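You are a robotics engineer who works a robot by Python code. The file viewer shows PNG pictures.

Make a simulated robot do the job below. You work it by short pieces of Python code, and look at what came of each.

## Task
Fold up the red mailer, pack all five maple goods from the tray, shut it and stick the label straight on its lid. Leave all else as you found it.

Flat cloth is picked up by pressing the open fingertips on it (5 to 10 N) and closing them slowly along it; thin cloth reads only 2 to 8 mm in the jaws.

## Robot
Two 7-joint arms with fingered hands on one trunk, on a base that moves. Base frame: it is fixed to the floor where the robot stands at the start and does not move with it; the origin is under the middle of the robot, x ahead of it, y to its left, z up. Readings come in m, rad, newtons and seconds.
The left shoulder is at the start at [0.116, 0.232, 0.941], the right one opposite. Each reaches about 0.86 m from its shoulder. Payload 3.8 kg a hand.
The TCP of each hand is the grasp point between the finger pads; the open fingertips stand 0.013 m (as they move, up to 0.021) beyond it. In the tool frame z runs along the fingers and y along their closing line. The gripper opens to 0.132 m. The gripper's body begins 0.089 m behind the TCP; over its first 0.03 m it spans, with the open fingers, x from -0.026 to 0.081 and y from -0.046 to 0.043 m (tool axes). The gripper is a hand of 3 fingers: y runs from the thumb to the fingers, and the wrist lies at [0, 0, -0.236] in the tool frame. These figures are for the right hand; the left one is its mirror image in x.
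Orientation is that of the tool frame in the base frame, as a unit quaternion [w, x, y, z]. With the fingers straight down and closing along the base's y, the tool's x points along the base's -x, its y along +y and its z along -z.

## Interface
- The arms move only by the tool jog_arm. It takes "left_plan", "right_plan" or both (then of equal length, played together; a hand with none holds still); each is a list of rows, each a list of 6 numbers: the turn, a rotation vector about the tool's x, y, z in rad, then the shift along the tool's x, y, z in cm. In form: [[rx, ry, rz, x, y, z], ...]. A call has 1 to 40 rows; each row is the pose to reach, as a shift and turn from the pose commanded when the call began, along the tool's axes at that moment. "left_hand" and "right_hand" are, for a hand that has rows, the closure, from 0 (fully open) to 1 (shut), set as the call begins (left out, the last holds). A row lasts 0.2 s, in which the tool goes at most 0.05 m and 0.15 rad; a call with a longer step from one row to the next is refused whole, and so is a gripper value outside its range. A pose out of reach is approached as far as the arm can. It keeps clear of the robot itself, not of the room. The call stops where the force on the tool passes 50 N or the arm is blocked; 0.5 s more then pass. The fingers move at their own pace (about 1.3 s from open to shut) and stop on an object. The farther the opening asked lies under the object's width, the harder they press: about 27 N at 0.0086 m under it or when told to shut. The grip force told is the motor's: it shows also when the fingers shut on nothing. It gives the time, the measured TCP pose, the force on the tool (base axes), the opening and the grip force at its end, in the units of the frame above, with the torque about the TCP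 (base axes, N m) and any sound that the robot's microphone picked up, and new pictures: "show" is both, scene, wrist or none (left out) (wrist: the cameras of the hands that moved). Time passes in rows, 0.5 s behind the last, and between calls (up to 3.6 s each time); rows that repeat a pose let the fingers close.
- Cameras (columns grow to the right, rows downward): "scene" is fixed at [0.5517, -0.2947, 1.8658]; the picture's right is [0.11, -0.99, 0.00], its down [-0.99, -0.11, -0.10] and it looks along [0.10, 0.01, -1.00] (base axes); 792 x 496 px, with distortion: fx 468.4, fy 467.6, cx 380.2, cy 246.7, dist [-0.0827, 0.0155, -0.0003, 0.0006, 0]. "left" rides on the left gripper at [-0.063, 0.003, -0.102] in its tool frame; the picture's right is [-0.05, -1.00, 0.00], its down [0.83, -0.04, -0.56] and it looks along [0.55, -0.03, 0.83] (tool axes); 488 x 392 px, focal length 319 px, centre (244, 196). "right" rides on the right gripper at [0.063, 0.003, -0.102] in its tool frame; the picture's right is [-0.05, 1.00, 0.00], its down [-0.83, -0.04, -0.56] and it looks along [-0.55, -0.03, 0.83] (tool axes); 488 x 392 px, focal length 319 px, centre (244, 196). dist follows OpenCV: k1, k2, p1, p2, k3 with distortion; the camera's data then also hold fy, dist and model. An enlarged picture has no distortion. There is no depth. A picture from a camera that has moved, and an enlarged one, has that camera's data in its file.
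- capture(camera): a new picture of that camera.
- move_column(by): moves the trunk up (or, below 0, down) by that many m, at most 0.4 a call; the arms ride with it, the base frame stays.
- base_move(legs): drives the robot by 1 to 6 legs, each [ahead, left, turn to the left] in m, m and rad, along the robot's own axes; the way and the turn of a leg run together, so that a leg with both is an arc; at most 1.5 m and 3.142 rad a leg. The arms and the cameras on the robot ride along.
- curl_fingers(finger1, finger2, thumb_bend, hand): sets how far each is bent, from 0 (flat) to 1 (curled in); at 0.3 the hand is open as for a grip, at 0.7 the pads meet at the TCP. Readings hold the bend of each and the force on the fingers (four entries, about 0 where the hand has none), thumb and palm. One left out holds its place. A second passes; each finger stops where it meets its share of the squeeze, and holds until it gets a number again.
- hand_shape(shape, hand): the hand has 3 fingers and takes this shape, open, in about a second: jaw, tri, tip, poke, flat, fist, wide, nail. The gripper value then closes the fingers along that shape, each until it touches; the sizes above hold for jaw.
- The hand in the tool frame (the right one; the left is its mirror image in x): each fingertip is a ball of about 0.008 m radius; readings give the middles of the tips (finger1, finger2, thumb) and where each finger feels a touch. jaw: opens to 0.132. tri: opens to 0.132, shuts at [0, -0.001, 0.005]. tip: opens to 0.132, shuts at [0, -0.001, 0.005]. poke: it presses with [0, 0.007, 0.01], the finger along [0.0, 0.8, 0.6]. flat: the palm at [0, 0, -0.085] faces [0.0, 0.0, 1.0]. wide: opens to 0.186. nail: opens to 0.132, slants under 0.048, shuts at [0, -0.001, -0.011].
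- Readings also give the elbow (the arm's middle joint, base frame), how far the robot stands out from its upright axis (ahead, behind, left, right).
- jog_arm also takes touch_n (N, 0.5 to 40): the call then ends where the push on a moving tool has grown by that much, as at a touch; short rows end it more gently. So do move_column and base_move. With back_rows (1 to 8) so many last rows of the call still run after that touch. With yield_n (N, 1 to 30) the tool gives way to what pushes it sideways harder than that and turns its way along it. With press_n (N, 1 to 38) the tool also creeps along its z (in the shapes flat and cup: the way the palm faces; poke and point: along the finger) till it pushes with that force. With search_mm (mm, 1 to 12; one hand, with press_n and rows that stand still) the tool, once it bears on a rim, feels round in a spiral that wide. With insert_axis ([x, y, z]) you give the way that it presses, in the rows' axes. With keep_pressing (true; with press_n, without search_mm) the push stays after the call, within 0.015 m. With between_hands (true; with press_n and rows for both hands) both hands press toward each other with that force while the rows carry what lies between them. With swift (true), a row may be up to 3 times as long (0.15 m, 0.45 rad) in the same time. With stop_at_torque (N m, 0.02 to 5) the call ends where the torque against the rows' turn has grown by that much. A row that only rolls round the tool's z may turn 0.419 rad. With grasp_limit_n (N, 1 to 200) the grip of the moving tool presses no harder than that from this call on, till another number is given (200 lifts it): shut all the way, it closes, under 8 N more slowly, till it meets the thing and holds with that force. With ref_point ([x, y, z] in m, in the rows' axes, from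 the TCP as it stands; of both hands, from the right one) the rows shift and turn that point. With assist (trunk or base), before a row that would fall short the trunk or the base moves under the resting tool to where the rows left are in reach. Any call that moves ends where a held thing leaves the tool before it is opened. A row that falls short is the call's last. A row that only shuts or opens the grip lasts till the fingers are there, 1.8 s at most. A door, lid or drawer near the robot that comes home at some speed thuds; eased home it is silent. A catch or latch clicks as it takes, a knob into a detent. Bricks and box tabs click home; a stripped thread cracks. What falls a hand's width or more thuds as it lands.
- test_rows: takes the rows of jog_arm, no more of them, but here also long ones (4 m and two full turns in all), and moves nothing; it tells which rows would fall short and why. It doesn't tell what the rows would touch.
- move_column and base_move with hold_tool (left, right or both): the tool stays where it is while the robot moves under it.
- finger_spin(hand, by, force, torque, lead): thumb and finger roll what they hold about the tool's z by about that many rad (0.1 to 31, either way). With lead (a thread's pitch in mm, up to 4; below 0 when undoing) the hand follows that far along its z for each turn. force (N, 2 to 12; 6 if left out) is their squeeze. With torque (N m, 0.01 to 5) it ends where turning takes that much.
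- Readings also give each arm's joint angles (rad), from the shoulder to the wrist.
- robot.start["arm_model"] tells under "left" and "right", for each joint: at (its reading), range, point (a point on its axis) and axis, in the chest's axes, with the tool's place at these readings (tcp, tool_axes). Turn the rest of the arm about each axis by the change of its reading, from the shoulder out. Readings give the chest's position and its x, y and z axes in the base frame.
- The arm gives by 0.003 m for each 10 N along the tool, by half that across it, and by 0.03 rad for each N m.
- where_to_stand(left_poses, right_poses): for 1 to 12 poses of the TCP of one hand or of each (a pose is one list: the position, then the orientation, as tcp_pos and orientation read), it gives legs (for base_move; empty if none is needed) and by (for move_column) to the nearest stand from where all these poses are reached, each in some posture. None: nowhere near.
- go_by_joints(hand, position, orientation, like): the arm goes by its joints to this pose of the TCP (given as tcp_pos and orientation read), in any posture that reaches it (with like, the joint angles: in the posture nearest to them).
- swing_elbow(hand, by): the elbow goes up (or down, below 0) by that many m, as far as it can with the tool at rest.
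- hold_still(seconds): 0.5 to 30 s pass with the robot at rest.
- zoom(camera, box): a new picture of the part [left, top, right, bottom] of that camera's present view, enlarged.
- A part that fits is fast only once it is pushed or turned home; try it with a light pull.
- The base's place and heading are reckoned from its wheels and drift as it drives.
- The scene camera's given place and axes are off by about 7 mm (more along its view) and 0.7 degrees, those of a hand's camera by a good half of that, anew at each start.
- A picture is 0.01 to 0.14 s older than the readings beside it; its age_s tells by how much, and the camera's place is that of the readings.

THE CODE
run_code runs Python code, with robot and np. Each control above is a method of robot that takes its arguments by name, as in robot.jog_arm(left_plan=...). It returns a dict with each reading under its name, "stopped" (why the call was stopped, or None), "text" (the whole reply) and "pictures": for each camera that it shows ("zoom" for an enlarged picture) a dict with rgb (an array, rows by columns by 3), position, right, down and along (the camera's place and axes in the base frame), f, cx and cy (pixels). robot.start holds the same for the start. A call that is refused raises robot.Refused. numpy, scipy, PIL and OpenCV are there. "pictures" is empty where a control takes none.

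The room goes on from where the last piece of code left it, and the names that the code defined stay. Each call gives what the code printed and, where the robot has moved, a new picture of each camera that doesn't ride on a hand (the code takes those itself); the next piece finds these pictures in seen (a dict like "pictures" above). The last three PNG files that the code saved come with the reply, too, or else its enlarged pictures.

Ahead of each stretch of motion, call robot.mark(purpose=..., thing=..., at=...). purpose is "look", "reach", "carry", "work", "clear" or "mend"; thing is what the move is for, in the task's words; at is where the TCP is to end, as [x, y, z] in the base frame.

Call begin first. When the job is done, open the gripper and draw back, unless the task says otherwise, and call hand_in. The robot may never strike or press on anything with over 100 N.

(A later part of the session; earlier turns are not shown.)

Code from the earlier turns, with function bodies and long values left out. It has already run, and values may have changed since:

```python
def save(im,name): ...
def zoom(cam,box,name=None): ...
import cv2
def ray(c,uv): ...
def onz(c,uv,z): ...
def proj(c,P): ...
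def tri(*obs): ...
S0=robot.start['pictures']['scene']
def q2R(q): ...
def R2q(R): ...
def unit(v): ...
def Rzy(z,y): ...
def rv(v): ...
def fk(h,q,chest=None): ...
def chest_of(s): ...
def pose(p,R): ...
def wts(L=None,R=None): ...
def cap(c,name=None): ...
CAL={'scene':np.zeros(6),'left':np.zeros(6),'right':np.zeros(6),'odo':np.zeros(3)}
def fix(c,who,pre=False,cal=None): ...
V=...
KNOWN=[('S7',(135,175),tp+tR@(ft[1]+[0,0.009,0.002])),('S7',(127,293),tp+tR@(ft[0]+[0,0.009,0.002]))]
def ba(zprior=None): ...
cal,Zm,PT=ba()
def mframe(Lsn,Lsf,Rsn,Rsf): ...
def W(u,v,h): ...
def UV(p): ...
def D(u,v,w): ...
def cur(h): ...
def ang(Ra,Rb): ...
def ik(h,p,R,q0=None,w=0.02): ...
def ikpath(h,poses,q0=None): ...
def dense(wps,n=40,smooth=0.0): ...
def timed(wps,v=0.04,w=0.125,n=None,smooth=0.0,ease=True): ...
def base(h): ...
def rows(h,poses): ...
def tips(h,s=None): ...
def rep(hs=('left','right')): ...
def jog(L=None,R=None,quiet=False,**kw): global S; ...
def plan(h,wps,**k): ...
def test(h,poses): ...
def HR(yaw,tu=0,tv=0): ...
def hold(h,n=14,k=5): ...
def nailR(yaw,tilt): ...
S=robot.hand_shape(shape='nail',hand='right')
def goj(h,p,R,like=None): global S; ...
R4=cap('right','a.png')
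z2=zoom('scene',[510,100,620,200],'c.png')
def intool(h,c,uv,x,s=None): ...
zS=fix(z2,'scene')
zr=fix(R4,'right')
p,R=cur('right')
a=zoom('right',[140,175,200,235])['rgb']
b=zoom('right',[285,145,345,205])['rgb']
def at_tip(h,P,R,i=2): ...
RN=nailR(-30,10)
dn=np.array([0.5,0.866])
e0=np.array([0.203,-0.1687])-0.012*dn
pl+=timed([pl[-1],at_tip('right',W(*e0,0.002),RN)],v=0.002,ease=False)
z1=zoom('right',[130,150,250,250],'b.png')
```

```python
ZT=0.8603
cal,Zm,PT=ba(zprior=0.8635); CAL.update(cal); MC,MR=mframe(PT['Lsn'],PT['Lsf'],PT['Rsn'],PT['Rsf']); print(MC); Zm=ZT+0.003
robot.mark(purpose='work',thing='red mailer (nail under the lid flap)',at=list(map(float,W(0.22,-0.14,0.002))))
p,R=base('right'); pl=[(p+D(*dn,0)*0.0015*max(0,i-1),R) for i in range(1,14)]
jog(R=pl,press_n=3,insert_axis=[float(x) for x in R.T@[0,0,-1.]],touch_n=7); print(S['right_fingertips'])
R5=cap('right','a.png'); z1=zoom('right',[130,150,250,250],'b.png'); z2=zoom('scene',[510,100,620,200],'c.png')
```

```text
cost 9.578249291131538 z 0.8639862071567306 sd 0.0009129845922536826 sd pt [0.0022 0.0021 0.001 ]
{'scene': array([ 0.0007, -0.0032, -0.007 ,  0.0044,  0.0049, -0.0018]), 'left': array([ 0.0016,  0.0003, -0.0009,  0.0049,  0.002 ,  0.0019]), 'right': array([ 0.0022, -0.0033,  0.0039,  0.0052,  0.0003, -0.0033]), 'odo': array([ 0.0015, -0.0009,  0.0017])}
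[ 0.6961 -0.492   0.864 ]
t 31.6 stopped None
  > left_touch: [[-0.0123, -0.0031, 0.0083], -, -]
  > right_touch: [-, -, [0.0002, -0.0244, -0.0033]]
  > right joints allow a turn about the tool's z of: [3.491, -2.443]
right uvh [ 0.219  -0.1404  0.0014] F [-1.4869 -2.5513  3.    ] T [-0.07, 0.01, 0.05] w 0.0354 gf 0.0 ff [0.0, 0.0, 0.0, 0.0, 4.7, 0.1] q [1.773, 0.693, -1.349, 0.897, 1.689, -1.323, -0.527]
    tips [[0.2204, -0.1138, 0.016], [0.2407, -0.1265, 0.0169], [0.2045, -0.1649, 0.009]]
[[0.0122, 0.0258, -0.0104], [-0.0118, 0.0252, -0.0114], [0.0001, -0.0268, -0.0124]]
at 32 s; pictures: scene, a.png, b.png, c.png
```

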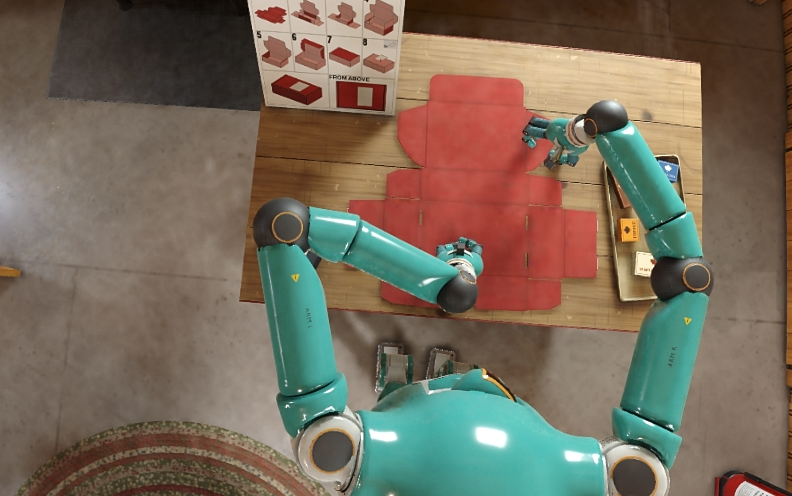

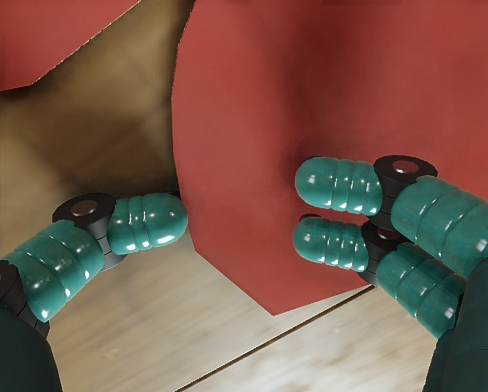

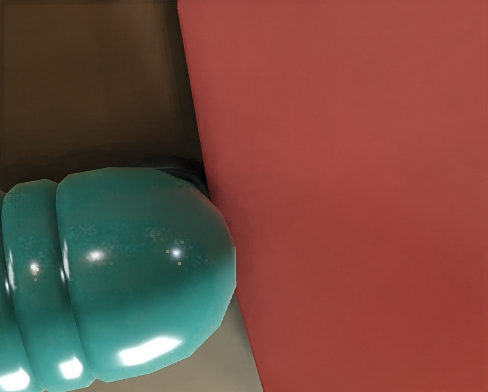

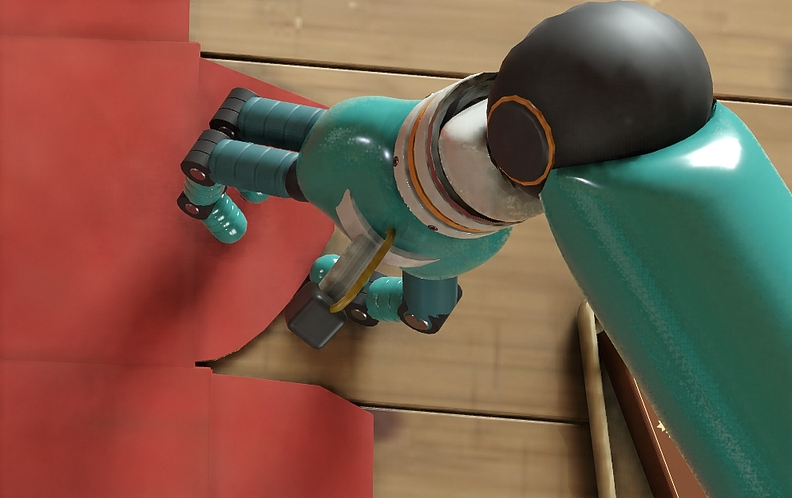

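```python
p,R=base('right'); pl=[(p+D(*dn,0)*0.0005*i+np.array([0,0,0.0012*i]),R) for i in range(1,9)]
jog(R=pl); print(S['right_fingertips'])
R5=cap('right','a.png'); z1=zoom('right',[130,150,250,250],'b.png'); z2=zoom('scene',[510,100,620,200],'c.png')
```

```text
t 33.9 stopped None
  > left_touch: [[-0.0133, -0.0023, 0.0084], -, -]
  > right joints allow a turn about the tool's z of: [3.491, -2.443]
right uvh [ 0.2224 -0.135   0.0099] F [-0.027  -0.7995 -0.5   ] T [0.02, 0.04, -0.01] w 0.0353 gf 0.0 ff [0.1, 0.1, 0.0, 0.0, 0.0, 0.1] q [1.787, 0.681, -1.34, 0.878, 1.693, -1.335, -0.531]
    tips [[0.2237, -0.1084, 0.0247], [0.2441, -0.1212, 0.0255], [0.2077, -0.1602, 0.0177]]
[[0.0122, 0.0258, -0.0104], [-0.0118, 0.0252, -0.0114], [0.0, -0.0274, -0.0128]]
at 34 s; pictures: scene, a.png, b.png, c.png
```

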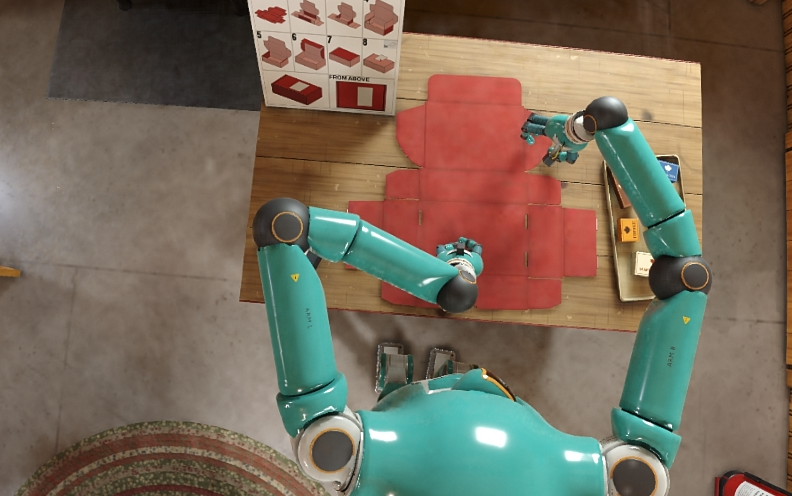

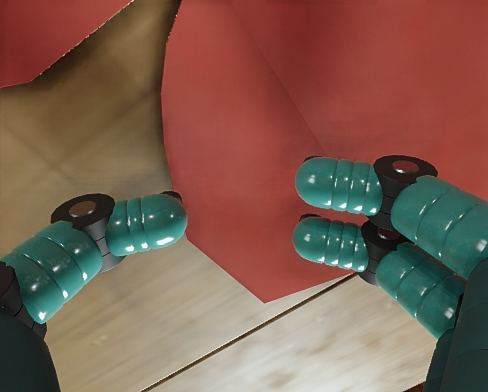

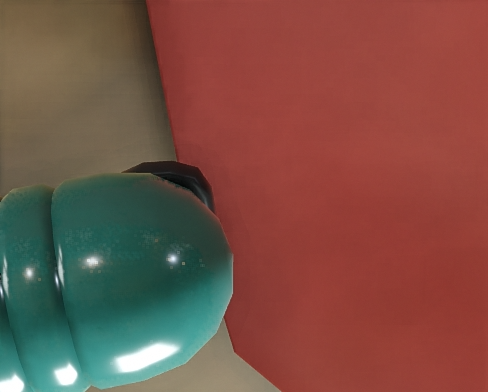

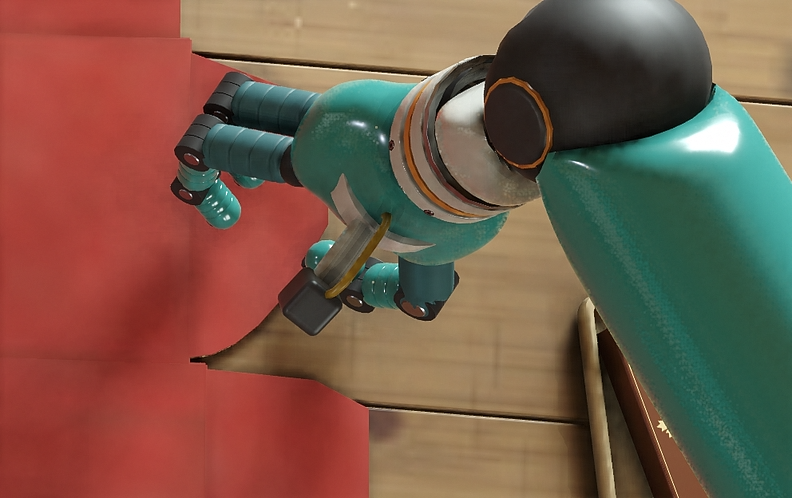

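```python
def rect(c,who,u0,u1,v0,v1,h=0.003,res=0.0005):
    """top view in the mailer frame: rows u (far at top), columns v (left at left)"""
    us=np.arange(u1,u0,-res); vs=np.arange(v1,v0,-res); Uu,Vv=np.meshgrid(us,vs,indexing='ij')
    P=np.array([MC[0],MC[1],ZT])+np.c_[Uu.ravel(),Vv.ravel(),np.full(Uu.size,h)]@MR.T
    px=proj(fix(c,who),P).astype(np.float32)
    return cv2.remap(np.ascontiguousarray(c['rgb']),px[:,0].reshape(Uu.shape),px[:,1].reshape(Uu.shape),cv2.INTER_LINEAR),us,vs
def szoom(P,half=40,name=None):
    u,v=proj(fix(S0,'scene'),P)[0]; return zoom('scene',[int(u-half*1.6),int(v-half),int(u+half*1.6),int(v+half)],name)
def slots(which=((-1,1),(1,1),(-1,-1),(1,-1))):
    out={}
    for su,sv in which:
        c=(su*0.042,sv*0.1166); z=szoom(W(*c,0.003)); im,us,vs=rect(z,'scene',c[0]-0.032,c[0]+0.032,c[1]-0.018,c[1]+0.018,res=0.00025)
        im=im.astype(float); m=((im[...,0]-im[...,1])<45)&(im[...,0]<120)
        n,lb,st,ce=cv2.connectedComponentsWithStats(m.astype(np.uint8)); best=None
        for i in range(1,n):
            hh=st[i,3]*0.00025; ww=st[i,2]*0.00025
            if 0.026<hh<0.037 and ww<0.012: best=(np.interp(ce[i,1],np.arange(len(us)),us),np.interp(ce[i,0],np.arange(len(vs)),vs))
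        if best: out[(su,sv)]=best
    return out
def refit(pairs):
    """pairs: (nominal uv, seen uv in the present frame)"""
    global MC,MR
    A=np.array([a for a,b in pairs]); B=np.array([b for a,b in pairs]); a0=A.mean(0); b0=B.mean(0); A1=A-a0;B1=B-b0
    th=np.arctan2((A1[:,0]*B1[:,1]-A1[:,1]*B1[:,0]).sum(),(A1*B1).sum()); R2=rv([0,0,th]); t=b0-R2[:2,:2]@a0
    print('shift',t,'turn',np.degrees(th),'res',np.abs(A@R2[:2,:2].T+t-B).max())
    MC=MC+MR@np.r_[t,0]; MR=MR@R2; print('MC',MC,'yaw',np.degrees(np.arctan2(MR[1,0],MR[0,0])))
sl=slots(); print(sl)
refit([((su*0.042,sv*0.1166),b) for (su,sv),b in sl.items()])
zr=fix(R5,'right')
for uv in ((188,233),(161,96),(167,43),(265,303)): print(UV(onz(zr,uv,Zm)))
rep()
```

```text
{(1, 1): (np.float64(0.03966425879396983), np.float64(0.1226342336683417)), (-1, -1): (np.float64(-0.03354824375793485), np.float64(-0.1153179432924249)), (1, -1): (np.float64(0.05040943933420936), np.float64(-0.11134211563731933))}
shift [0.003  0.0035] turn 2.6730821414948718 res 0.0007061655246914517
MC [ 0.699  -0.4884  0.864 ] yaw 4.60550390560386
[ 0.2204 -0.1769  0.003 ]
[ 0.1727 -0.1465  0.003 ]
[ 0.1625 -0.1346  0.003 ]
[ 0.2828 -0.179   0.003 ]
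t 33.9 stopped None
  > left_touch: [[-0.0133, -0.0023, 0.0084], -, -]
  > right joints allow a turn about the tool's z of: [3.491, -2.443]
left uvh [-0.0191  0.0265  0.0202] F [ 1.4162  1.3908 14.    ] T [0.03, 0.15, 0.0] w 0.0 gf 11.6 ff [21.9, 0.0, 0.1, 0.0, 0.0, 0.0] q [1.936, 0.836, -1.597, 2.295, -2.131, 1.302, -2.648]
    tips [[-0.0292, 0.0274, 0.0138], [-0.0069, 0.0238, 0.0226], [-0.0177, 0.0299, 0.0159]]
right uvh [ 0.2126 -0.1485  0.0099] F [-0.0642 -0.7974 -0.5   ] T [0.02, 0.04, -0.01] w 0.0353 gf 0.0 ff [0.1, 0.1, 0.0, 0.0, 0.0, 0.1] q [1.787, 0.681, -1.34, 0.878, 1.693, -1.335, -0.531]
    tips [[0.2152, -0.1221, 0.0247], [0.235, -0.1358, 0.0255], [0.1968, -0.1731, 0.0177]]
at 34 s; pictures: 096_zoom.png, 097_zoom.png, 098_zoom.png
```

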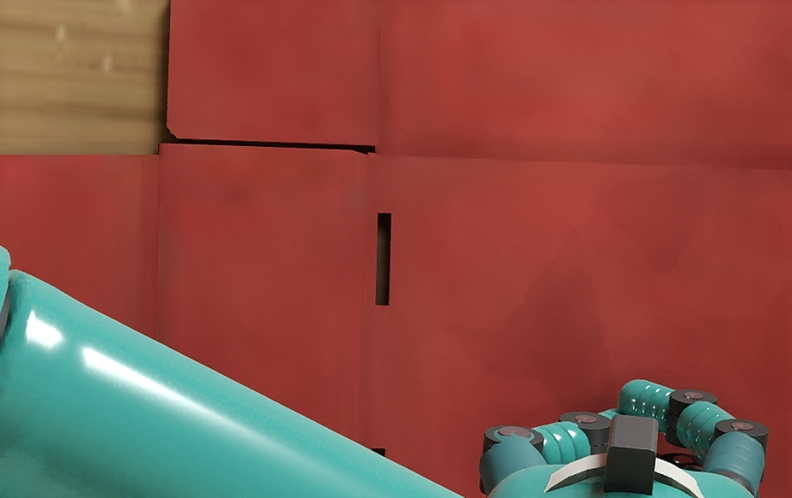

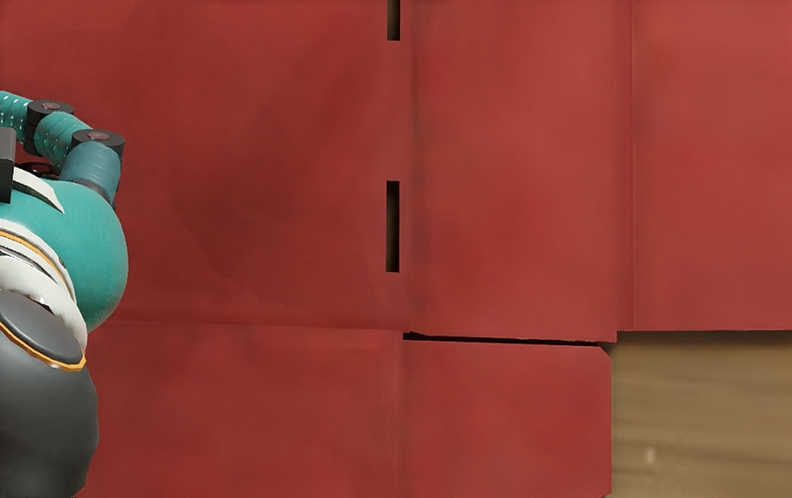

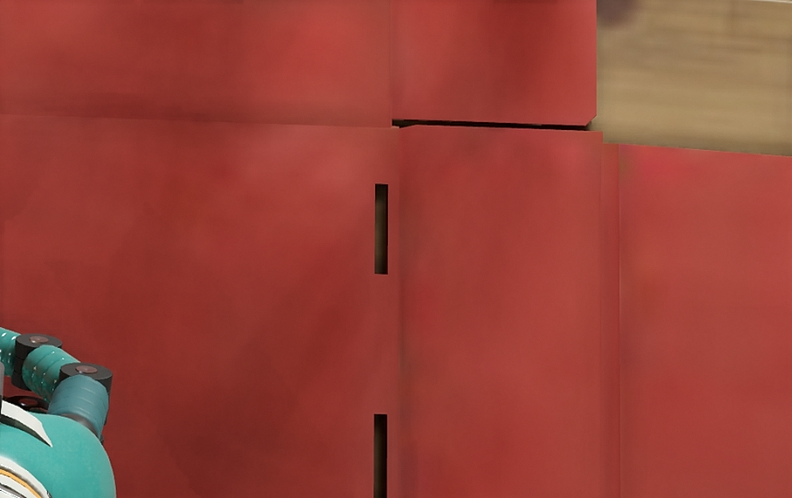

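```python
L3=cap('left','a.png'); c=fix(L3,'left'); print(UV(c['position']))
u,v=proj(c,W(0.2,-0.16,0.005))[0]; print(u,v)
zl=zoom('left',[max(0,int(u-45)),int(v-36),max(0,int(u-45))+90,int(v+36)],'b.png')
z3=zoom('right',[130,0,330,160],'c.png')
```

```text
[-0.1207  0.0459  0.0833]
75.92256997515824 267.35851523268485
at 34 s; pictures: a.png, b.png, c.png
```

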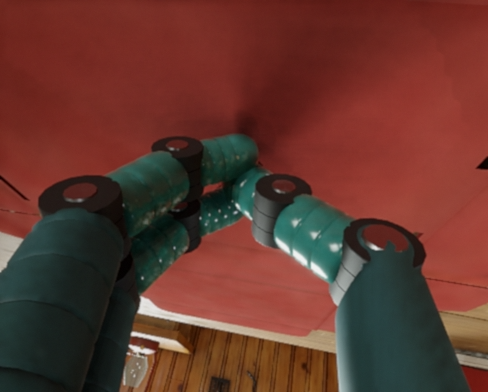

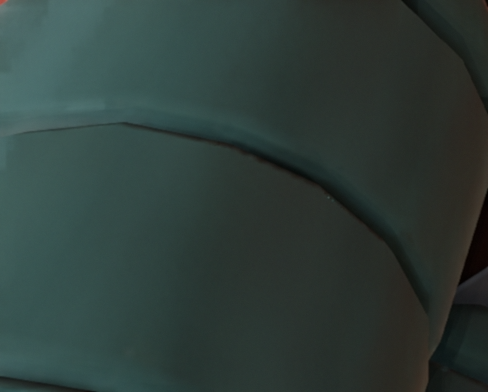

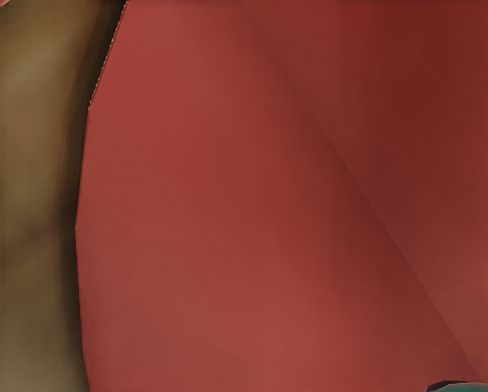

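```python
a=fix(R4,'right'); print('flat',np.linalg.norm(onz(a,(216,186),Zm)-onz(a,(269,250),Zm)))
z4=zoom('right',[170,210,290,315],'a.png')
b=fix(R5,'right')
for dh in (0,0.002,0.004,0.006,0.008): 
    p1=onz(b,(188.5,235),Zm+dh); p2=onz(b,(265,303),Zm+dh); print(dh,np.linalg.norm(p1-p2),UV(p1),UV(p2))
zoom('scene',[505,135,575,185],'b.png')
```

```text
flat 0.058398163035251804
0 0.06145746969788082 [ 0.2213 -0.1775  0.003 ] [ 0.2828 -0.179   0.003 ]
0.002 0.0602869889536191 [ 0.2201 -0.1764  0.005 ] [ 0.2803 -0.1779  0.005 ]
0.004 0.05911650820935726 [ 0.2188 -0.1754  0.007 ] [ 0.2779 -0.1769  0.007 ]
0.006 0.05794602746509553 [ 0.2175 -0.1744  0.009 ] [ 0.2754 -0.1758  0.009 ]
0.008 0.05677554672083369 [ 0.2162 -0.1733  0.011 ] [ 0.273  -0.1747  0.011 ]
at 34 s; pictures: a.png, b.png
```

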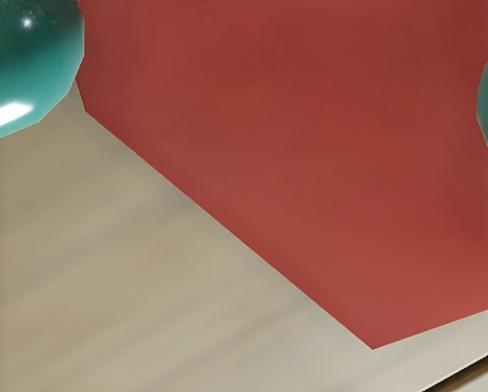

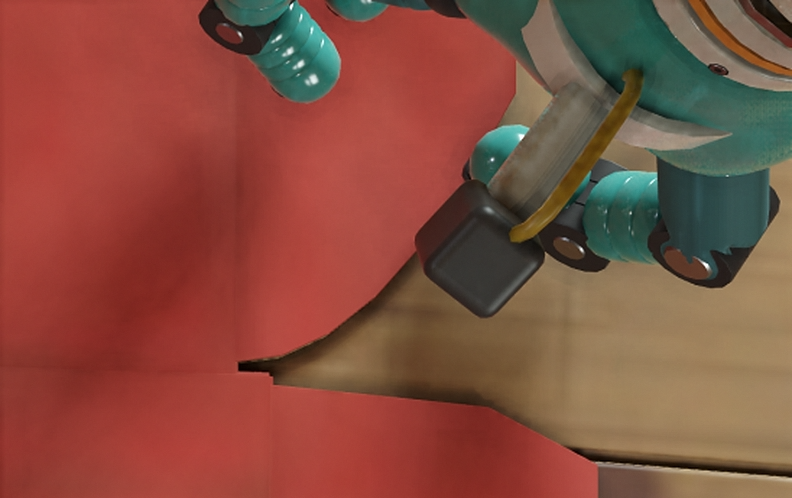

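```python
robot.mark(purpose='work',thing='red mailer (lift the lid flap)',at=list(map(float,W(0.215,-0.143,0.02))))
RN=nailR(-28,12); dn=np.array([0.47,0.883]); e=np.array([0.2045,-0.168])
wp=[at_tip('right',W(*(e-0.012*dn),0.0165),RN),at_tip('right',W(*(e-0.012*dn),0.0105),RN),at_tip('right',W(*(e-0.004*dn),0.0105),RN)]
pl=plan('right',wp,v=0.003,ease=False)
jog(R=pl,touch_n=2.0); print(S['right_fingertips'])
R5=cap('right','a.png'); z1=zoom('right',[130,150,250,250],'b.png')
```

```text
t 35.3 stopped stopped in row 5 (right hand): the force on the tool changed by as much as was asked; the commanded pose now lies on the row's line, as far along as the tool got
  > left_touch: [[-0.0128, -0.003, 0.0084], -, -]
  > right_touch: [-, -, [0.0001, -0.0226, -0.0045]]
  > right joints allow a turn about the tool's z of: [3.665, -2.269]
  > stopped in row 5 (right hand): the force on the tool changed by as much as was asked; the commanded pose now lies on the row's line, as far along as the tool got
right uvh [ 0.2135 -0.1492  0.0032] F [-0.2234 -0.283   2.3   ] T [-0.06, 0.02, 0.02] w 0.0353 gf 0.0 ff [0.0, 0.1, 0.1, 0.0, 2.1, 0.0] q [1.758, 0.691, -1.312, 0.874, 1.702, -1.314, -0.642]
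    tips [[0.2135, -0.1231, 0.0188], [0.2343, -0.1351, 0.0196], [0.2007, -0.174, 0.0101]]
[[0.0122, 0.0258, -0.0104], [-0.0118, 0.0252, -0.0114], [-0.0003, -0.0258, -0.0126]]
at 35 s; pictures: scene, a.png, b.png
```

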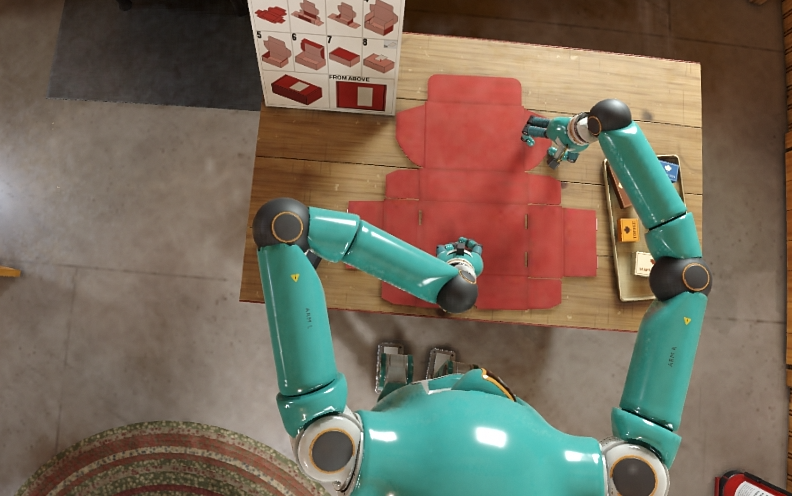

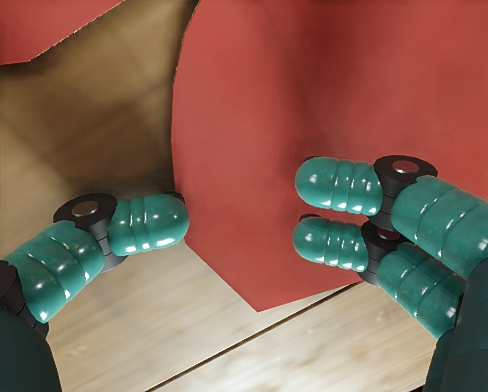

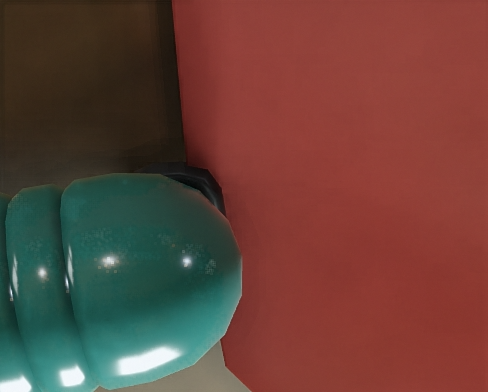

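```python
b=fix(R5,'right')
p1=onz(b,(186.5,242),Zm); p2=onz(b,(258,311.5),Zm); print(np.linalg.norm(p1-p2),UV(p1),UV(p2))
print('tips proj',proj(b,tips('right')),'raw',proj(R5,tips('right')))
za=zoom('right',[130,185,205,260]); zb=zoom('right',[285,150,360,225]); zc=zoom('right',[285,205,360,280])
ims=[]
for z,i in ((za,2),(zb,0),(zc,1)):
    im=z['rgb'].copy()
    for c,col in ((fix(z,'right'),(255,255,0)),(z,(255,0,255))):
        t=tips('right')[i]; u,v=proj(c,t)[0]; rr=0.008*c['f']/np.linalg.norm(t-c['position']); cv2.circle(im,(int(u),int(v)),int(rr),col,1)
    ims.append(im)
save(np.hstack(ims),'a.png')
sl=slots(); print(sl)
```

```text
0.05863787092421095 [ 0.221  -0.1793  0.003 ] [ 0.2797 -0.1794  0.003 ]
tips proj [[321.3262 169.3621]
 [314.5178 230.7105]
 [164.1094 212.3412]] raw [[325.1556 158.3826]
 [318.2881 218.6803]
 [173.355  200.8964]]
{(1, 1): (np.float64(0.042159455466441516), np.float64(0.1172274799493457)), (-1, -1): (np.float64(-0.04190519045625788), np.float64(-0.11684319799079114)), (1, -1): (np.float64(0.041941916961130726), np.float64(-0.11706311837455831))}
at 35 s; pictures: a.png
```

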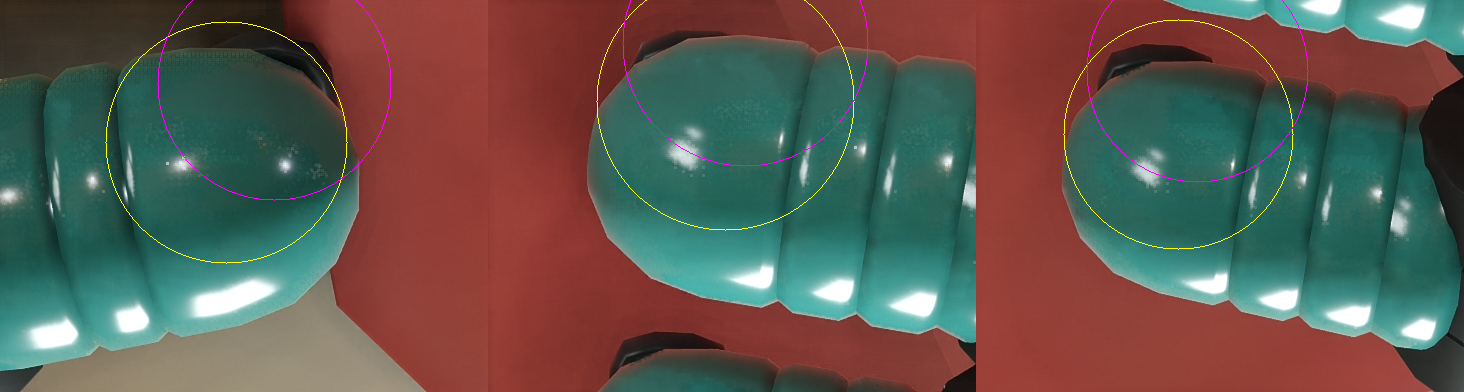

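```python
V['Ta']=(za,'right',0);V['Tb']=(zb,'right',0);V['Tc']=(zc,'right',0)
T=tips('right'); KNOWN+=[('Ta',(222,188),T[2]),('Tb',(236,170),T[0]),('Tc',(204,183),T[1])]
cal,_z,PT=ba(zprior=0.8635); CAL.update(cal)
sl=slots(); refit([((su*0.042,sv*0.1166),b_) for (su,sv),b_ in sl.items()])
b=fix(R5,'right')
for uv in ((186.5,242),(258,311.5),(174,180),(172,130)): print(UV(onz(b,uv,Zm)))
print(UV(tips('right')[2]))
zoom('scene',[505,135,575,185],'b.png')
```

```text
cost 12.56279662244271 z 0.8635103607124442 sd 0.0008582537697146347 sd pt [0.0019 0.0017 0.0009]
{'scene': array([ 0.0011, -0.0041, -0.0072,  0.0011,  0.0042, -0.0018]), 'left': array([0.0014, 0.0012, 0.0002, 0.0035, 0.0015, 0.0023]), 'right': array([ 0.0022, -0.0067,  0.0035,  0.0032,  0.0003, -0.0029]), 'odo': array([ 0.002 , -0.0004,  0.001 ])}
shift [-0.0018  0.0005] turn -0.04917370306794278 res 0.0006399962881842164
MC [ 0.6972 -0.4881  0.864 ] yaw 4.556330202535917
[ 0.2197 -0.1771  0.003 ]
[ 0.2776 -0.1773  0.003 ]
[ 0.1952 -0.1642  0.003 ]
[ 0.1809 -0.1539  0.003 ]
[ 0.2027 -0.1743  0.0101]
at 35 s; pictures: b.png
```

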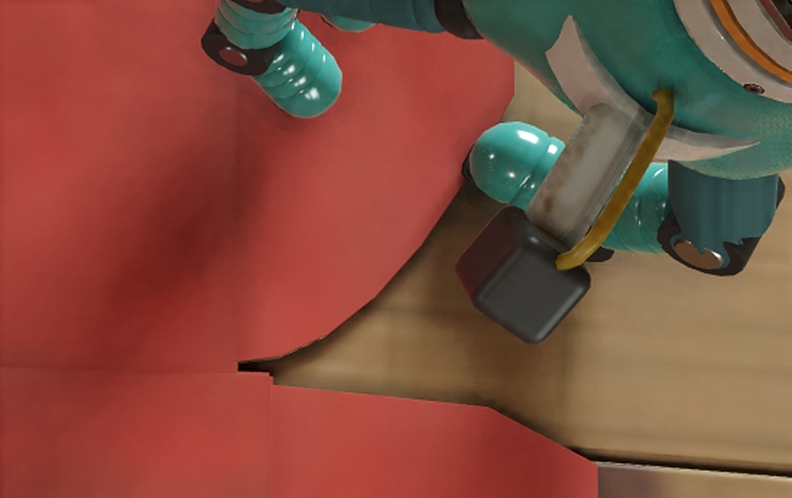

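```python
robot.mark(purpose='mend',thing='red mailer (nail at the lid flap again)',at=list(map(float,W(0.215,-0.15,0.002))))
hold('left',n=25,k=4)
dn=np.array([0.466,0.885]); e=np.array([0.2055,-0.1696])
wp=[at_tip('right',W(*(e-0.014*dn),0.012),RN),at_tip('right',W(*(e-0.016*dn),0.0088),RN)]
pl=plan('right',wp,v=0.004,ease=False); pl+=[pl[-1]]+timed([pl[-1],at_tip('right',W(*(e-0.0065*dn),0.0088),RN)],v=0.003,ease=False)
jog(R=pl); print(S['right_fingertips'])
R5=cap('right','a.png'); z1=zoom('right',[130,150,250,250],'b.png')
```

```text
t 36.4 stopped None
  > left_mean force: [2.24, -0.12, 21.99]
  > left_touch: [[-0.0148, -0.0037, 0.0062], -, -]
  > right_mean force: [-0.03, 0.11, 3.56]
  > right_touch: [-, -, [-0.0003, -0.023, -0.0037]]
  > left joints allow a turn about the tool's z of: [1.396, -6.283]
left uvh [-0.0191  0.0248  0.0182] F [ 0.7498 -0.6617 25.1   ] T [0.02, 0.24, -0.01] w 0.0 gf 12.1 ff [33.3, 0.0, 0.1, 0.1, 0.0, 0.0] q [1.932, 0.831, -1.597, 2.29, -2.136, 1.3, -2.649]
    tips [[-0.03, 0.0272, 0.0116], [-0.0068, 0.022, 0.0206], [-0.0176, 0.0281, 0.0139]]
t 38.3 stopped None
  > left_touch: [[-0.0145, -0.0043, 0.0071], -, -]
  > right_touch: [-, -, [-0.0005, -0.028, -0.003]]
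  > right joints allow a turn about the tool's z of: [3.665, -2.269]
right uvh [ 0.2159 -0.1528  0.002 ] F [-0.195  -1.1883  2.2   ] T [-0.06, 0.01, -0.01] w 0.0354 gf 0.0 ff [0.0, 0.0, 0.0, 0.0, 2.5, 0.1] q [1.754, 0.691, -1.307, 0.873, 1.698, -1.318, -0.646]
    tips [[0.2159, -0.1267, 0.0176], [0.2367, -0.1387, 0.0184], [0.2027, -0.1784, 0.0078]]
[[0.0122, 0.0258, -0.0104], [-0.0118, 0.0252, -0.0114], [-0.0003, -0.0269, -0.0117]]
at 38 s; pictures: scene, a.png, b.png
```

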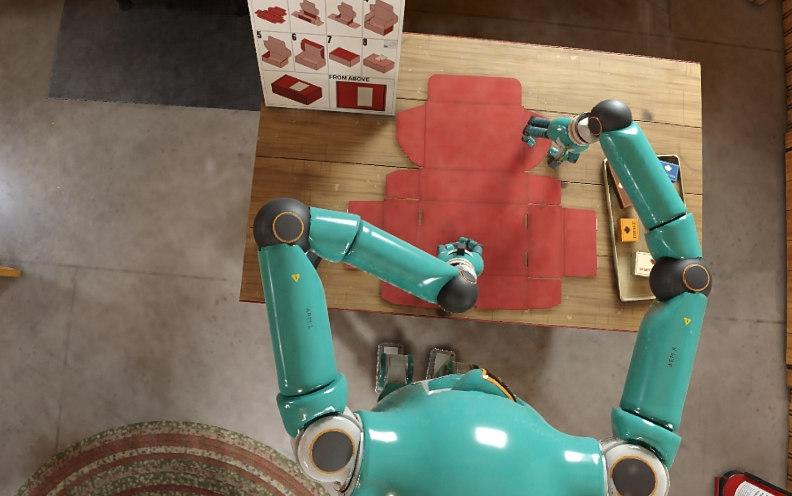

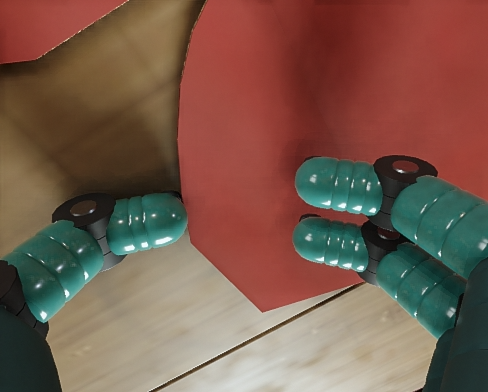

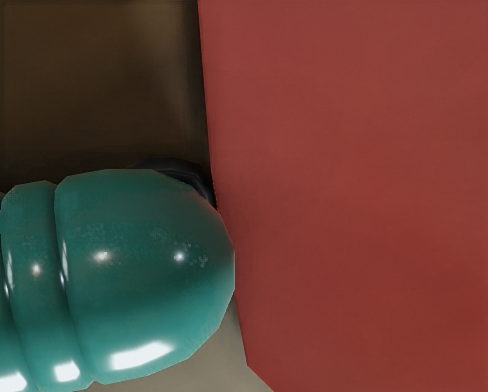

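```python
robot.mark(purpose='work',thing='red mailer (lift the lid flap)',at=list(map(float,W(0.218,-0.149,0.02))))
p,R=base('right'); pl=[(p,R)]*4+[(p+[0,0,0.002*i],R) for i in range(1,10)]
jog(R=pl,press_n=4,insert_axis=[float(x) for x in R.T@D(*dn,0)]); print(S['right_fingertips'])
R5=cap('right','a.png'); z1=zoom('right',[130,150,250,250],'b.png'); z2=zoom('scene',[510,100,620,200],'c.png')
```

```text
t 41.3 stopped None
  > left_touch: [[-0.014, -0.0031, 0.0078], -, -]
  > right joints allow a turn about the tool's z of: [3.665, -2.269]
right uvh [ 0.2184 -0.1485  0.0203] F [-0.4587  0.5381 -0.3   ] T [0.01, -0.03, -0.01] w 0.0349 gf 0.0 ff [0.0, 0.0, 0.0, 0.0, 0.0, 0.0] q [1.778, 0.686, -1.293, 0.862, 1.7, -1.346, -0.642]
    tips [[0.2184, -0.1224, 0.0359], [0.2392, -0.1344, 0.0367], [0.2057, -0.1733, 0.0271]]
[[0.0122, 0.0258, -0.0104], [-0.0118, 0.0252, -0.0114], [-0.0004, -0.0258, -0.0125]]
at 41 s; pictures: scene, a.png, b.png, c.png
```

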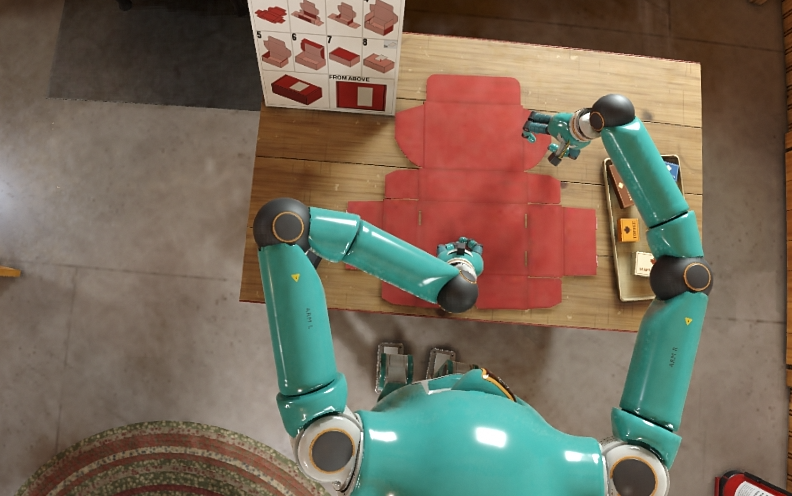

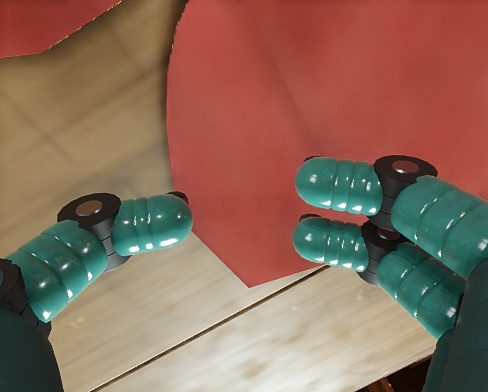

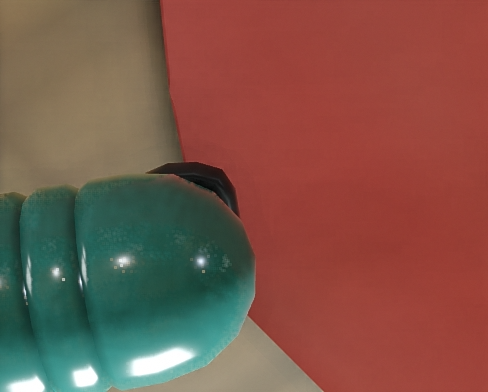

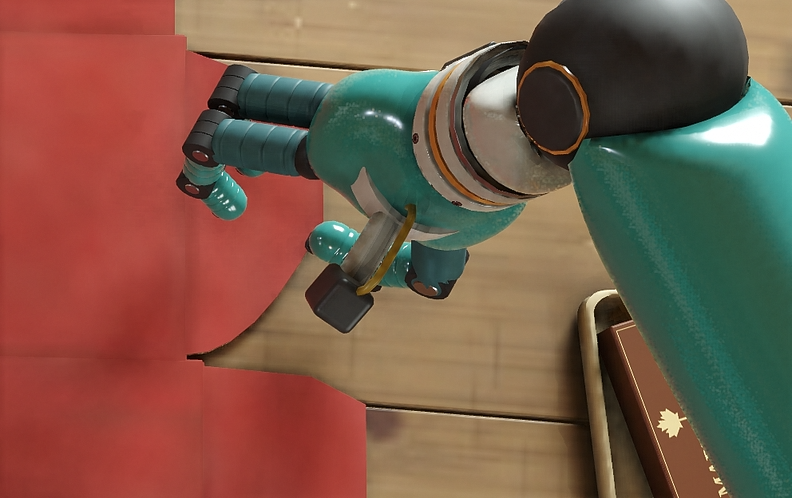

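```python
sl=slots(); refit([((su*0.042,sv*0.1166),b_) for (su,sv),b_ in sl.items()])
b=fix(R5,'right')
for dh in (0,0.002,0.004,0.006,0.008): 
    print(dh,[UV(onz(b,uv,Zm+dh)).round(4) for uv in ((249,287),(171,172),(167,116))])
zoom('right',[120,0,280,128],'a.png'); zoom('scene',[505,135,575,185],'b.png')
```

```text
shift [0.0005 0.0005] turn 0.35551992576213143 res 0.0005980482625311118
MC [ 0.6976 -0.4875  0.864 ] yaw 4.911850128298048
0 [array([ 0.2769, -0.1748,  0.003 ]), array([ 0.1984, -0.1642,  0.003 ]), array([ 0.1802, -0.1517,  0.003 ])]
0.002 [array([ 0.2746, -0.174 ,  0.005 ]), array([ 0.1975, -0.1636,  0.005 ]), array([ 0.1797, -0.1513,  0.005 ])]
0.004 [array([ 0.2724, -0.1732,  0.007 ]), array([ 0.1967, -0.163 ,  0.007 ]), array([ 0.1791, -0.1509,  0.007 ])]
0.006 [array([ 0.2701, -0.1724,  0.009 ]), array([ 0.1958, -0.1624,  0.009 ]), array([ 0.1786, -0.1505,  0.009 ])]
0.008 [array([ 0.2678, -0.1716,  0.011 ]), array([ 0.195 , -0.1618,  0.011 ]), array([ 0.1781, -0.1501,  0.011 ])]
at 41 s; pictures: a.png, b.png
```

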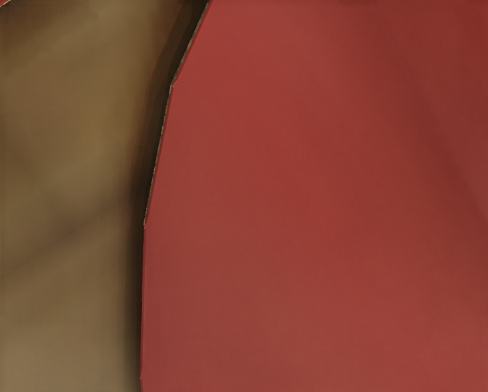

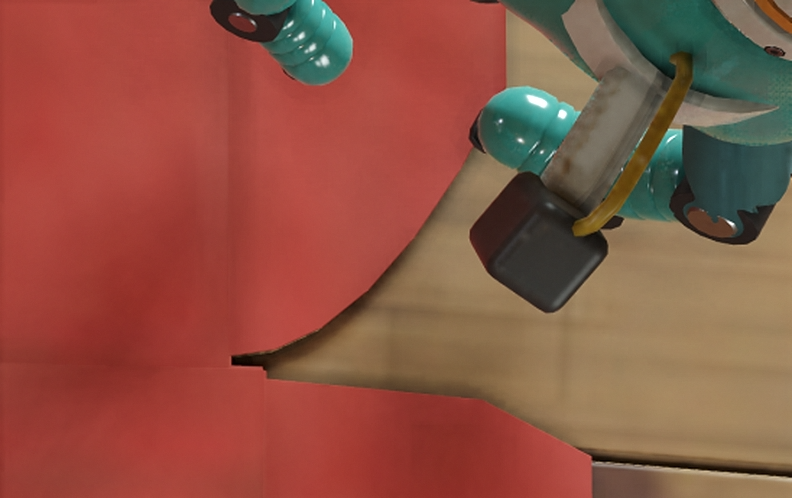

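```python
robot.mark(purpose='mend',thing='red mailer (nail at the lid flap again)',at=list(map(float,W(0.215,-0.15,0.0))))
e=np.array([0.2055,-0.1688]); RN=nailR(-28,4)
wp=[at_tip('right',W(*(e-0.017*dn),0.018),nailR(-28,7)),at_tip('right',W(*(e-0.016*dn),0.0085),RN)]
pl=plan('right',wp,v=0.006,ease=False); pl+=[pl[-1]]+timed([pl[-1],at_tip('right',W(*(e-0.0035*dn),0.0085),RN)],v=0.003,ease=False)
jog(R=pl); print(S['right_fingertips'])
R5=cap('right','a.png'); z1=zoom('right',[130,150,250,250],'b.png')
```

```text
t 43.7 stopped None
  > left_touch: [[-0.0142, -0.0043, 0.0074], -, -]
  > right_touch: [-, -, [0.0003, -0.0253, -0.004]]
  > right joints allow a turn about the tool's z of: [3.665, -2.269]
right uvh [ 0.2143 -0.1506 -0.0002] F [-2.0814 -2.0292  3.7   ] T [-0.08, 0.02, 0.02] w 0.0358 gf 0.0 ff [0.0, 0.1, 0.0, 0.0, 5.5, 0.0] q [1.806, 0.548, -1.346, 0.668, 1.648, -1.429, -0.688]
    tips [[0.2153, -0.1228, 0.012], [0.2362, -0.1346, 0.0129], [0.2004, -0.1756, 0.0097]]
[[0.0122, 0.0258, -0.0104], [-0.0118, 0.0252, -0.0114], [0.0005, -0.0279, -0.0119]]
at 44 s; pictures: scene, a.png, b.png
```

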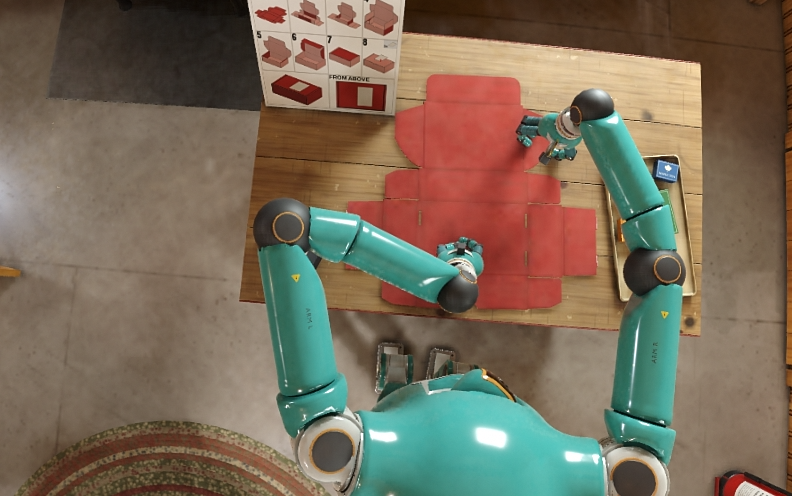

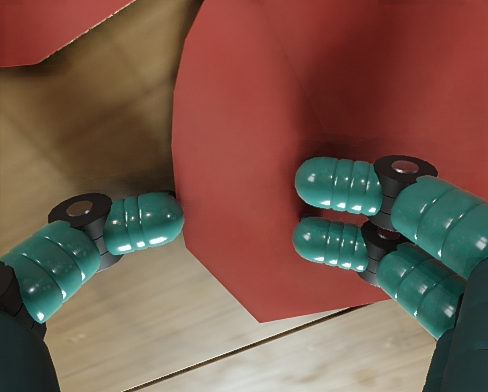

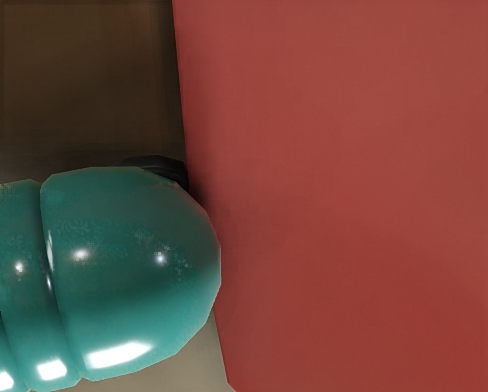

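```python
robot.mark(purpose='work',thing='red mailer (lift the lid flap)',at=list(map(float,W(0.215,-0.15,0.018))))
p,R=base('right'); t0=tips('right')[2]; ax=D(*dn,0); axis=np.cross([0,0,-1.],ax)
pl=[at_tip('right',t0+[0,0,0.008*i/7],rv(axis*np.radians(20)*i/7)@R) for i in range(1,8)]
jog(R=pl,press_n=3.5,insert_axis=[float(x) for x in R.T@ax],keep_pressing=True); print(S['right_fingertips'])
R5=cap('right','a.png'); z1=zoom('right',[130,150,250,250],'b.png'); z2=zoom('scene',[510,100,620,200],'c.png')
```

```text
t 45.6 stopped None
  > left_touch: [[-0.0142, -0.0045, 0.0072], -, -]
  > right_touch: [-, -, [-0.0031, -0.0215, -0.003]]
  > right joints allow a turn about the tool's z of: [3.665, -2.269]
right uvh [ 0.215  -0.1502  0.0181] F [-0.7722 -3.1454 -1.3   ] T [-0.01, 0.03, 0.05] w 0.0356 gf 0.1 ff [0.0, 0.0, 0.1, 0.0, 4.1, 0.0] q [1.656, 0.808, -1.168, 1.028, 1.738, -1.208, -0.668]
    tips [[0.2134, -0.1275, 0.0381], [0.2341, -0.1395, 0.0387], [0.2012, -0.1769, 0.0183]]
[[0.0122, 0.0258, -0.0104], [-0.0118, 0.0252, -0.0114], [-0.0002, -0.0274, -0.0124]]
at 46 s; pictures: scene, a.png, b.png, c.png
```

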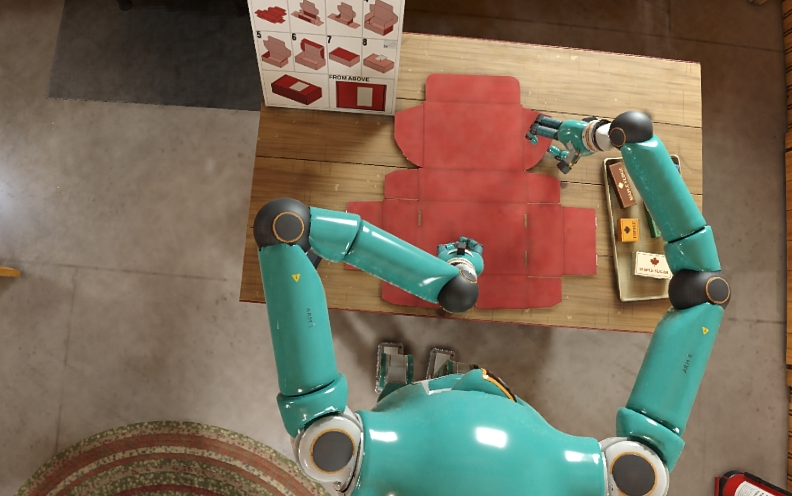

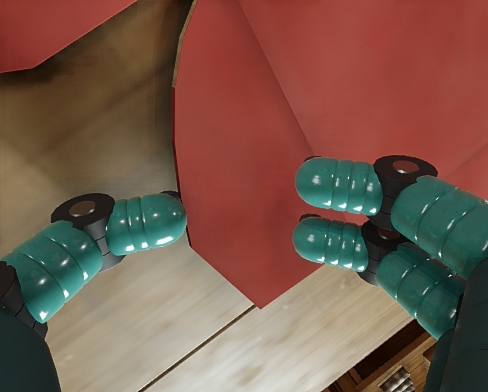

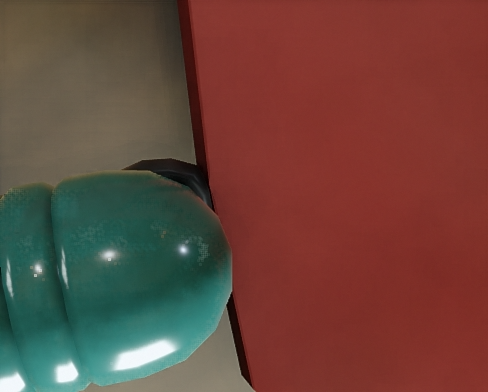

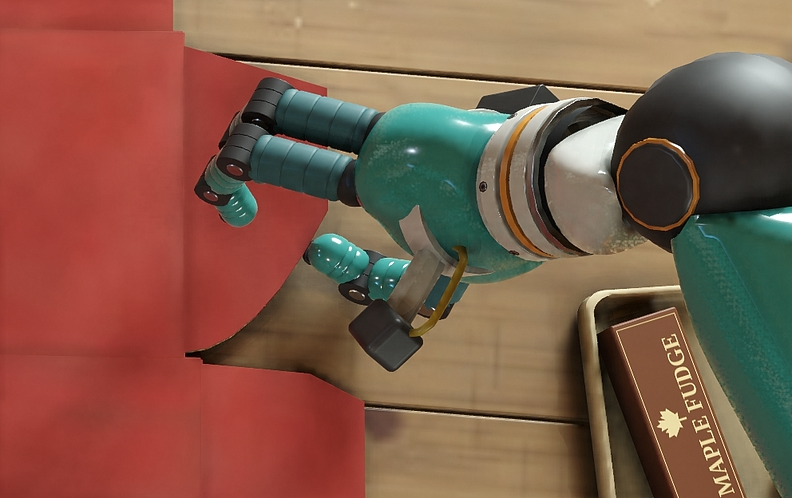

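```python
S=robot.hold_still(seconds=0.6); rep(('right',))
sl=slots(); refit([((su*0.042,sv*0.1166),b_) for (su,sv),b_ in sl.items()])
HB=0.003
def rotu(a): return rv([a,0,0])
def rotv(a): return rv([0,a,0])
def lidpt(u,v,al=0,be=0,ga=0,ta=0,n=0.0):
    """flat coords (u,v), n above the inner face; al back wall, be lid, ga dust, ta tuck (deg) -> uvh"""
    p=np.array([u,v,HB+n]); al,be,ga,ta=np.radians([al,be,ga,ta])
    if abs(v)>0.112 and u>0.153:
        s=np.sign(v); c=np.array([0,s*0.112,HB]); p=c+rotu(s*ga)@(p-c)
    elif u>0.3075:
        c=np.array([0.3075,0,HB]); p=c+rotv(-ta)@(p-c)
    if u>0.153: c=np.array([0.153,0,HB]); p=c+rotv(-be)@(p-c)
    c=np.array([0.0807,0,HB]); return c+rotv(-al)@(p-c)
b=fix(R5,'right'); zs=fix(z2,'scene')
print('far corner',*[UV(x) if i==0 else x for i,x in enumerate(tri((b,(260,309)),(zs,(327,89))))])
print('near corner',*[UV(x) if i==0 else x for i,x in enumerate(tri((b,(191,247)),(zs,(327,225))))])
print('lid corner',UV(onz(zs,(184,33),Zm)),'back top',UV(onz(zs,(200,358),Zm)))
```

```text
t 46.2 stopped None
  > left_mean force: [2.27, 0.71, 24.39]
  > left_touch: [[-0.0146, -0.0052, 0.0076], -, -]
  > right_mean force: [-1.83, -4.2, -1.23]
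  > right_touch: [-, -, [-0.0034, -0.0211, -0.0027]]
right uvh [ 0.215  -0.1504  0.0181] F [-2.2044 -4.6283 -1.    ] T [-0.03, 0.0, 0.02] w 0.0352 gf 0.0 ff [0.0, 0.1, 0.1, 0.0, 4.2, 0.0] q [1.656, 0.808, -1.168, 1.028, 1.738, -1.208, -0.67]
    tips [[0.2133, -0.1277, 0.0381], [0.2341, -0.1397, 0.0387], [0.2011, -0.1771, 0.0183]]
shift [0.0004 0.0003] turn 0.24340512899059835 res 0.0006242853643321639
MC [ 0.6979 -0.4872  0.864 ] yaw 5.155255257288647
far corner [ 0.278  -0.1753  0.0144] [0.0005, 0.0005]
near corner [ 0.211  -0.172   0.0225] [0.0001, 0.0001]
lid corner [ 0.3081 -0.1135  0.003 ] back top [ 0.1531 -0.12    0.003 ]
at 46 s; pictures: scene, 147_zoom.png, 148_zoom.png, 149_zoom.png
```

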